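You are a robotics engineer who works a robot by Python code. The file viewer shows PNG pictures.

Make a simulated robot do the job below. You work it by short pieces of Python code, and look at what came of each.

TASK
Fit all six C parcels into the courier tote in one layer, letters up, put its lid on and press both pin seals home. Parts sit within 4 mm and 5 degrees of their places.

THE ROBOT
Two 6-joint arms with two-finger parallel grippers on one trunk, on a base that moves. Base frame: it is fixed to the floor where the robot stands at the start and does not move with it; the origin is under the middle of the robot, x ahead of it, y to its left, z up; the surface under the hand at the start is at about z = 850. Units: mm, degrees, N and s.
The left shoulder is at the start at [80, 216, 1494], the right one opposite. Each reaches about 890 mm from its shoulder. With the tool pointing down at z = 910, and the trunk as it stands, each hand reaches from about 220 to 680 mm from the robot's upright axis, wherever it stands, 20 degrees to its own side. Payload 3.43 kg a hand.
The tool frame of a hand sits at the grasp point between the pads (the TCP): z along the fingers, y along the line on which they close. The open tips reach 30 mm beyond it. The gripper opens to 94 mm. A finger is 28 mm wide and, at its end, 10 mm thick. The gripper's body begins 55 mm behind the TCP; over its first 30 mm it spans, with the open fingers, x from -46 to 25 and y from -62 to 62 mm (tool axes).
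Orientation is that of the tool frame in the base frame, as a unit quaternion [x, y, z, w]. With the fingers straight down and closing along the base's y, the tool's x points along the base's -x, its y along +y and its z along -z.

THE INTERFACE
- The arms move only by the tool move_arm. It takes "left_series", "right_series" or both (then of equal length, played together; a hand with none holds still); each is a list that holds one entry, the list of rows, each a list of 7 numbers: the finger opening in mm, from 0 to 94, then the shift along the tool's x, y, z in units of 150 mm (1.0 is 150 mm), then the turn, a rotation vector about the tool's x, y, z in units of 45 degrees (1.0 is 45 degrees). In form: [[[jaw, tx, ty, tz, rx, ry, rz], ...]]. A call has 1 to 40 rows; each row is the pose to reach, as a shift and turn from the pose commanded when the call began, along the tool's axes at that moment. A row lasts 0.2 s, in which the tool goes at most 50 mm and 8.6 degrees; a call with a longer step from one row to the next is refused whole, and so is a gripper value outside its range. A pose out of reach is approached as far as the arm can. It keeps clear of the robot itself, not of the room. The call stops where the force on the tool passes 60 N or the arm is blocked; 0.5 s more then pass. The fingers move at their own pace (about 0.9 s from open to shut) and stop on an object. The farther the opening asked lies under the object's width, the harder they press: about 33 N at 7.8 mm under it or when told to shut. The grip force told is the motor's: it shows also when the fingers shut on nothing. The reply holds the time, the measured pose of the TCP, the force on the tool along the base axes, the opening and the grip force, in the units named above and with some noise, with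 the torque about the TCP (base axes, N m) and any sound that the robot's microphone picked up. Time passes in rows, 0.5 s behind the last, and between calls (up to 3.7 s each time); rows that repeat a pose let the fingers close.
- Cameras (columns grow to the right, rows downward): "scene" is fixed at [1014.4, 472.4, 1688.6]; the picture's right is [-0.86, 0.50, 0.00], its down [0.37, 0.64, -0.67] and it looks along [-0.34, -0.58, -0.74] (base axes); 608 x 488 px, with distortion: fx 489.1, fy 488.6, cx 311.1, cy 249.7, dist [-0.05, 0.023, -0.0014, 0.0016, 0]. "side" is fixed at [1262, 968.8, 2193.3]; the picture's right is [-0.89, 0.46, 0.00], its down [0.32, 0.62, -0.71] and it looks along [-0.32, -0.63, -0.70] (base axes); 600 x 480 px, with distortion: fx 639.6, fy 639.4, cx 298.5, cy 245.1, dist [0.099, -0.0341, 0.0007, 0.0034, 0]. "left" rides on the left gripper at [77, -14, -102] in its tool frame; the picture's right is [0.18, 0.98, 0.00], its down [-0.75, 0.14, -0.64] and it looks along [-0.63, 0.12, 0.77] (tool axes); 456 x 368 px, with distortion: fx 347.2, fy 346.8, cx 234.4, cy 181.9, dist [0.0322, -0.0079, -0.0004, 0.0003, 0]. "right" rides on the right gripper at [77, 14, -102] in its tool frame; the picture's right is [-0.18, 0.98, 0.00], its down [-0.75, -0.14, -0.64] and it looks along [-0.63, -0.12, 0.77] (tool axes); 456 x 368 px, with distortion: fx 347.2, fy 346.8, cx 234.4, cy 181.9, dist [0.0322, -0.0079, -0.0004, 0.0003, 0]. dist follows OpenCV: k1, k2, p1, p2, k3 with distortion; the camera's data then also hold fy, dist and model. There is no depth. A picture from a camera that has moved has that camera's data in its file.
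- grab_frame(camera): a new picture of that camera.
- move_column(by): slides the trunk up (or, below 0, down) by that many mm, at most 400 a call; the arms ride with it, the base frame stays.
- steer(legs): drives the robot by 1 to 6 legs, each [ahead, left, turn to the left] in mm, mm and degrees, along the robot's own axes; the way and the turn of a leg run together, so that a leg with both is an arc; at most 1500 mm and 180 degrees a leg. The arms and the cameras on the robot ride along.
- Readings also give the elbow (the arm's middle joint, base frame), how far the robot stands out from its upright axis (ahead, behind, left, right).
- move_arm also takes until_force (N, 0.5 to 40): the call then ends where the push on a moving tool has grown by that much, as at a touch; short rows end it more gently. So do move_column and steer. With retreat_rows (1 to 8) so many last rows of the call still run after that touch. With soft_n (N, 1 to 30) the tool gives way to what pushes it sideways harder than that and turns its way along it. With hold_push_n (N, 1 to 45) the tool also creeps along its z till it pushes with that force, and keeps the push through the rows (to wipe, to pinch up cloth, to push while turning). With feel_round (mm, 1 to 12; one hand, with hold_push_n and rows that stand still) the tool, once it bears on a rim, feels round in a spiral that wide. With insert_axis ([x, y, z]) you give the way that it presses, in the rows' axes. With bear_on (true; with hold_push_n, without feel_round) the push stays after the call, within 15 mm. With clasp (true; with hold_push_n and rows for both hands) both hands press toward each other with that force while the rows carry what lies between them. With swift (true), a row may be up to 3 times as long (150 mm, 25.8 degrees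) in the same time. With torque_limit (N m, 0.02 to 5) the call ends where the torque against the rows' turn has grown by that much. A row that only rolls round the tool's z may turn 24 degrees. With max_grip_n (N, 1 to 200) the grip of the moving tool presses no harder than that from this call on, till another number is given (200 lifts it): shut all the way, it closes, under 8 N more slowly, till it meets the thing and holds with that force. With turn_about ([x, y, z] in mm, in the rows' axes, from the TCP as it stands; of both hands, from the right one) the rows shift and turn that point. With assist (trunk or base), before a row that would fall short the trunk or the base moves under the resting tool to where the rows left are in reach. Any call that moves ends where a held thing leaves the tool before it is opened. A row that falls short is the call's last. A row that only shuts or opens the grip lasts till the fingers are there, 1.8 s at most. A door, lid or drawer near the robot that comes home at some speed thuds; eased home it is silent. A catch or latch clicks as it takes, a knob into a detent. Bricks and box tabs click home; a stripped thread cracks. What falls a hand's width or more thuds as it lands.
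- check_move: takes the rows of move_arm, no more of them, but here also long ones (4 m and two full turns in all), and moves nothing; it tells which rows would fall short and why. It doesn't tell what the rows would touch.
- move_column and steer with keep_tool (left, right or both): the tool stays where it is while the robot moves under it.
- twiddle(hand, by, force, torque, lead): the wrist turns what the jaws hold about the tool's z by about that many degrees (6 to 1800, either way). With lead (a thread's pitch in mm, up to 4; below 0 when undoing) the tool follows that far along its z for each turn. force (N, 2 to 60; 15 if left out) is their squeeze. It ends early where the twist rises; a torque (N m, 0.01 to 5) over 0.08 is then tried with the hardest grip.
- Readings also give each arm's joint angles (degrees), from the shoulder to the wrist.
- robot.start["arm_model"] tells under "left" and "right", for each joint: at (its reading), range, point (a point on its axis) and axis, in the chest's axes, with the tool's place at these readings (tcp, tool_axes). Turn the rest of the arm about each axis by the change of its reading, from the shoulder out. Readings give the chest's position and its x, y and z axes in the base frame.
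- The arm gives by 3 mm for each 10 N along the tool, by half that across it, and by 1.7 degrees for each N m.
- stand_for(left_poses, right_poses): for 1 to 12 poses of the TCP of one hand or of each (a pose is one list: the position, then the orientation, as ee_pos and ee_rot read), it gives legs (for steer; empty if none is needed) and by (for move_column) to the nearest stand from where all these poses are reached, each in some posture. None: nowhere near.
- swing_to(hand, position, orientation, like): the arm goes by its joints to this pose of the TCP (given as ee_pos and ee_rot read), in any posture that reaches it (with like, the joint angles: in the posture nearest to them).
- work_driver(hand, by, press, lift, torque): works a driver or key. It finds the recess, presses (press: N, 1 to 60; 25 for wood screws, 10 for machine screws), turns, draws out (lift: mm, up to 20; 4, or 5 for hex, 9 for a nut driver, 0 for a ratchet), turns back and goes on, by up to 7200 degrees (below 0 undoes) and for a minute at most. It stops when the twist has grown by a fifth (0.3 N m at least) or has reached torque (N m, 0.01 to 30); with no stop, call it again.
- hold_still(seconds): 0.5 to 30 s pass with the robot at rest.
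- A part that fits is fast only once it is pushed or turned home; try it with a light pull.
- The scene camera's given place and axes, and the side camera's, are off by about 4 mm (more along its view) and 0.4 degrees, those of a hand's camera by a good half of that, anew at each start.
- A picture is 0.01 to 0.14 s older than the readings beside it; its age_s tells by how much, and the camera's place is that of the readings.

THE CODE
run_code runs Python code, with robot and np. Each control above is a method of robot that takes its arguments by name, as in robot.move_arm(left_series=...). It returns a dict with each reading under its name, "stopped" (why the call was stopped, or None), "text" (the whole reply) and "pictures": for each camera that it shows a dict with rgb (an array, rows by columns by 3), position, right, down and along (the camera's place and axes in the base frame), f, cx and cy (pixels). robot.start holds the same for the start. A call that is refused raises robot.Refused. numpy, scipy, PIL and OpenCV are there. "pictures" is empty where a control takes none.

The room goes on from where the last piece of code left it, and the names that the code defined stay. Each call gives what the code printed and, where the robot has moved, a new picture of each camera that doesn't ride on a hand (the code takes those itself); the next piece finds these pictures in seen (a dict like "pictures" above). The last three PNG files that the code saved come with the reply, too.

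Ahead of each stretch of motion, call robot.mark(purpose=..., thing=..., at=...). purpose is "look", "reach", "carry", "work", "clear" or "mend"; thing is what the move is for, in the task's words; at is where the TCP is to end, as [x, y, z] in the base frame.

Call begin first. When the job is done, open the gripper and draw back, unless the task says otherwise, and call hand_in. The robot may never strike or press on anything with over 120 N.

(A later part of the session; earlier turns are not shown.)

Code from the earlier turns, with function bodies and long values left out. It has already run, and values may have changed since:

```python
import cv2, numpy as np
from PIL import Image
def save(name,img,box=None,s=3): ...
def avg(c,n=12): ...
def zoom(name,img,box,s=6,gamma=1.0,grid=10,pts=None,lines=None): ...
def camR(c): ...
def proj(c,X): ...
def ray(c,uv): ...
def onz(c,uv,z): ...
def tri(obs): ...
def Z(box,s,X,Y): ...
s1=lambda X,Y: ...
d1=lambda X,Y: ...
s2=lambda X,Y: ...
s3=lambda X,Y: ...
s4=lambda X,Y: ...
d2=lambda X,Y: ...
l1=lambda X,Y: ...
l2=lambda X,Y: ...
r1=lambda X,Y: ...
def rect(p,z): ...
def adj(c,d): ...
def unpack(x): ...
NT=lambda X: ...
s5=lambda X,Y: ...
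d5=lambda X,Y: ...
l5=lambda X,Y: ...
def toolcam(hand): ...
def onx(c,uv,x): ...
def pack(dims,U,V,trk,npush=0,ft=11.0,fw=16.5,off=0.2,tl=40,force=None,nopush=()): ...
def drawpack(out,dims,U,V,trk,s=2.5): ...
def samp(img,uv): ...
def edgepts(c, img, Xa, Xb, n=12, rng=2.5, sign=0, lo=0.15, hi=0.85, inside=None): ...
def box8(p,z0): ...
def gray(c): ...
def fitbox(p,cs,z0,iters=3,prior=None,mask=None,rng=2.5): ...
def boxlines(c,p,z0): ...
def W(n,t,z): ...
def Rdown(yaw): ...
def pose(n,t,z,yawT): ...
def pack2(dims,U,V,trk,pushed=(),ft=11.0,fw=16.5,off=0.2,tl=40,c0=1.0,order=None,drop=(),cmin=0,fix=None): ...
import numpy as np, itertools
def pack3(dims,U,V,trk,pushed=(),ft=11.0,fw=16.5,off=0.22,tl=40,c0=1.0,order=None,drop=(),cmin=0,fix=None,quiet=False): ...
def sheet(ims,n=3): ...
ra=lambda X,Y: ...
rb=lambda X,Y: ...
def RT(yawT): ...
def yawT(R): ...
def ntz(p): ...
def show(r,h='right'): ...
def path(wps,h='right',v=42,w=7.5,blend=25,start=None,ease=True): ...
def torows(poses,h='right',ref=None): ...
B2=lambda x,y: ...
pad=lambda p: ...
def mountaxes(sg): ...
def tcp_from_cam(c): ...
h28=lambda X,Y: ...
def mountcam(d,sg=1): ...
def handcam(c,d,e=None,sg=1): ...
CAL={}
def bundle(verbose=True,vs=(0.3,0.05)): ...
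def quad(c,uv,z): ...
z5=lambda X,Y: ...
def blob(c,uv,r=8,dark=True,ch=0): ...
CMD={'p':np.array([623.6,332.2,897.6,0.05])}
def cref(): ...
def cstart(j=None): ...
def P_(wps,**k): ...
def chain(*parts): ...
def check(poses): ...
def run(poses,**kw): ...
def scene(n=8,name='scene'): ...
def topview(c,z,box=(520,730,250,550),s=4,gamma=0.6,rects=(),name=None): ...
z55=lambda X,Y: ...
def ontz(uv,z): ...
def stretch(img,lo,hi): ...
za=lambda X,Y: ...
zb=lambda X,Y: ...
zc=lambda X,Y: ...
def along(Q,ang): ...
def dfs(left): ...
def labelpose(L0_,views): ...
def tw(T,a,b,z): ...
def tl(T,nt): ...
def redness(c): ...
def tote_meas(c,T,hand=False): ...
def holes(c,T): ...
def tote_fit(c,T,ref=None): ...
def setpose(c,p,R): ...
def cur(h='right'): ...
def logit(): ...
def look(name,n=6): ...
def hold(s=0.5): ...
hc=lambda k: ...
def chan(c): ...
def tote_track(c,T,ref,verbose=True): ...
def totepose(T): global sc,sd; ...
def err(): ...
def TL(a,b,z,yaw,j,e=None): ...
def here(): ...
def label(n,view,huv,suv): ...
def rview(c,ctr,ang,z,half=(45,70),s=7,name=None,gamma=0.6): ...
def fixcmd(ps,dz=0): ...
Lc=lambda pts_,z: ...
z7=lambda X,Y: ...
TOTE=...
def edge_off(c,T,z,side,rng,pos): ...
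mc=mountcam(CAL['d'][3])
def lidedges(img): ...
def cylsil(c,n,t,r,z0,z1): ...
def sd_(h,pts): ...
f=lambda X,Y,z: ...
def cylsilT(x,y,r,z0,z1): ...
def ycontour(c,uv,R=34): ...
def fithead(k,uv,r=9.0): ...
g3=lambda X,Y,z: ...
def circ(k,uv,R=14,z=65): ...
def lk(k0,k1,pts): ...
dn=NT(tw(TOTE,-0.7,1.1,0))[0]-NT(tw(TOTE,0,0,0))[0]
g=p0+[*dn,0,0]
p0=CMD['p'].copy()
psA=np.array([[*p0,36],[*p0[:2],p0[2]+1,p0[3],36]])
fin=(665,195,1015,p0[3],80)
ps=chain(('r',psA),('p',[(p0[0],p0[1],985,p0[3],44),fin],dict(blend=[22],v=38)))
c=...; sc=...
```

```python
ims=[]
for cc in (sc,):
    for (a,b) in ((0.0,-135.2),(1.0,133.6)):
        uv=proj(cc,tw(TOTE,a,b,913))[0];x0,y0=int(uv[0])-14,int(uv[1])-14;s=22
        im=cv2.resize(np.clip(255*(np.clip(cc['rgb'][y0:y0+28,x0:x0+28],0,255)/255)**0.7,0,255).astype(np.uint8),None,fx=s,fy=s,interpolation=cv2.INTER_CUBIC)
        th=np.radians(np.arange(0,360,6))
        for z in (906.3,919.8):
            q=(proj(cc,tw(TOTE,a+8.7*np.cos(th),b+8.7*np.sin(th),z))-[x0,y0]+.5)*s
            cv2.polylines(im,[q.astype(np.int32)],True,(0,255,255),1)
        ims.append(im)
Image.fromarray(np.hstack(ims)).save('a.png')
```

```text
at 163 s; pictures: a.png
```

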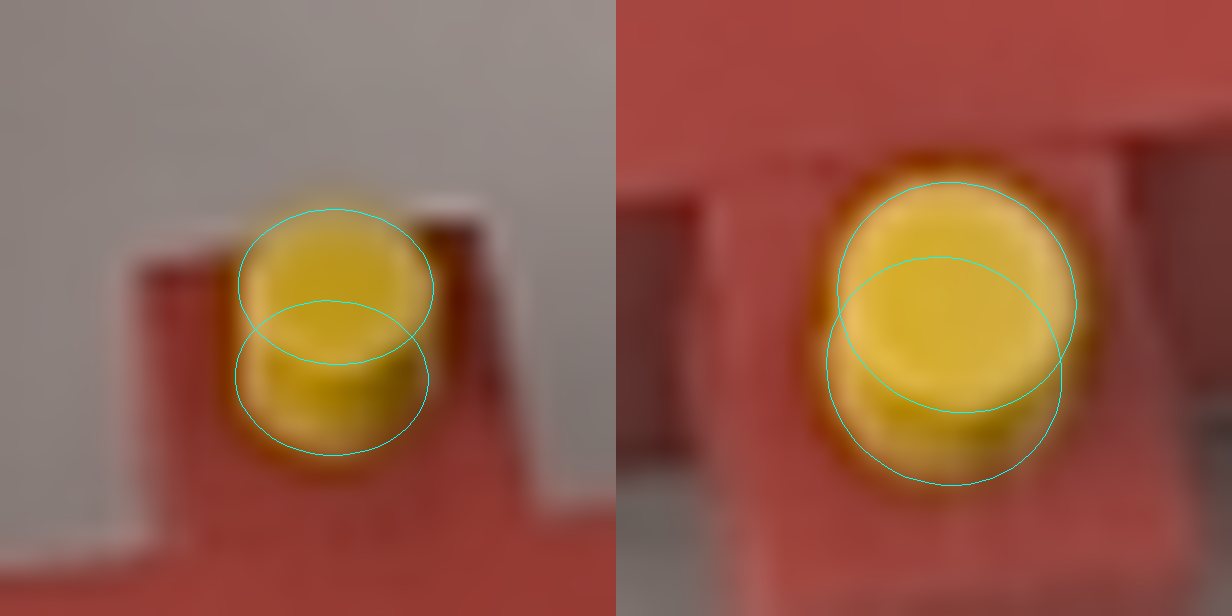

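Request:
hand_in()

```text
Handed in.
```

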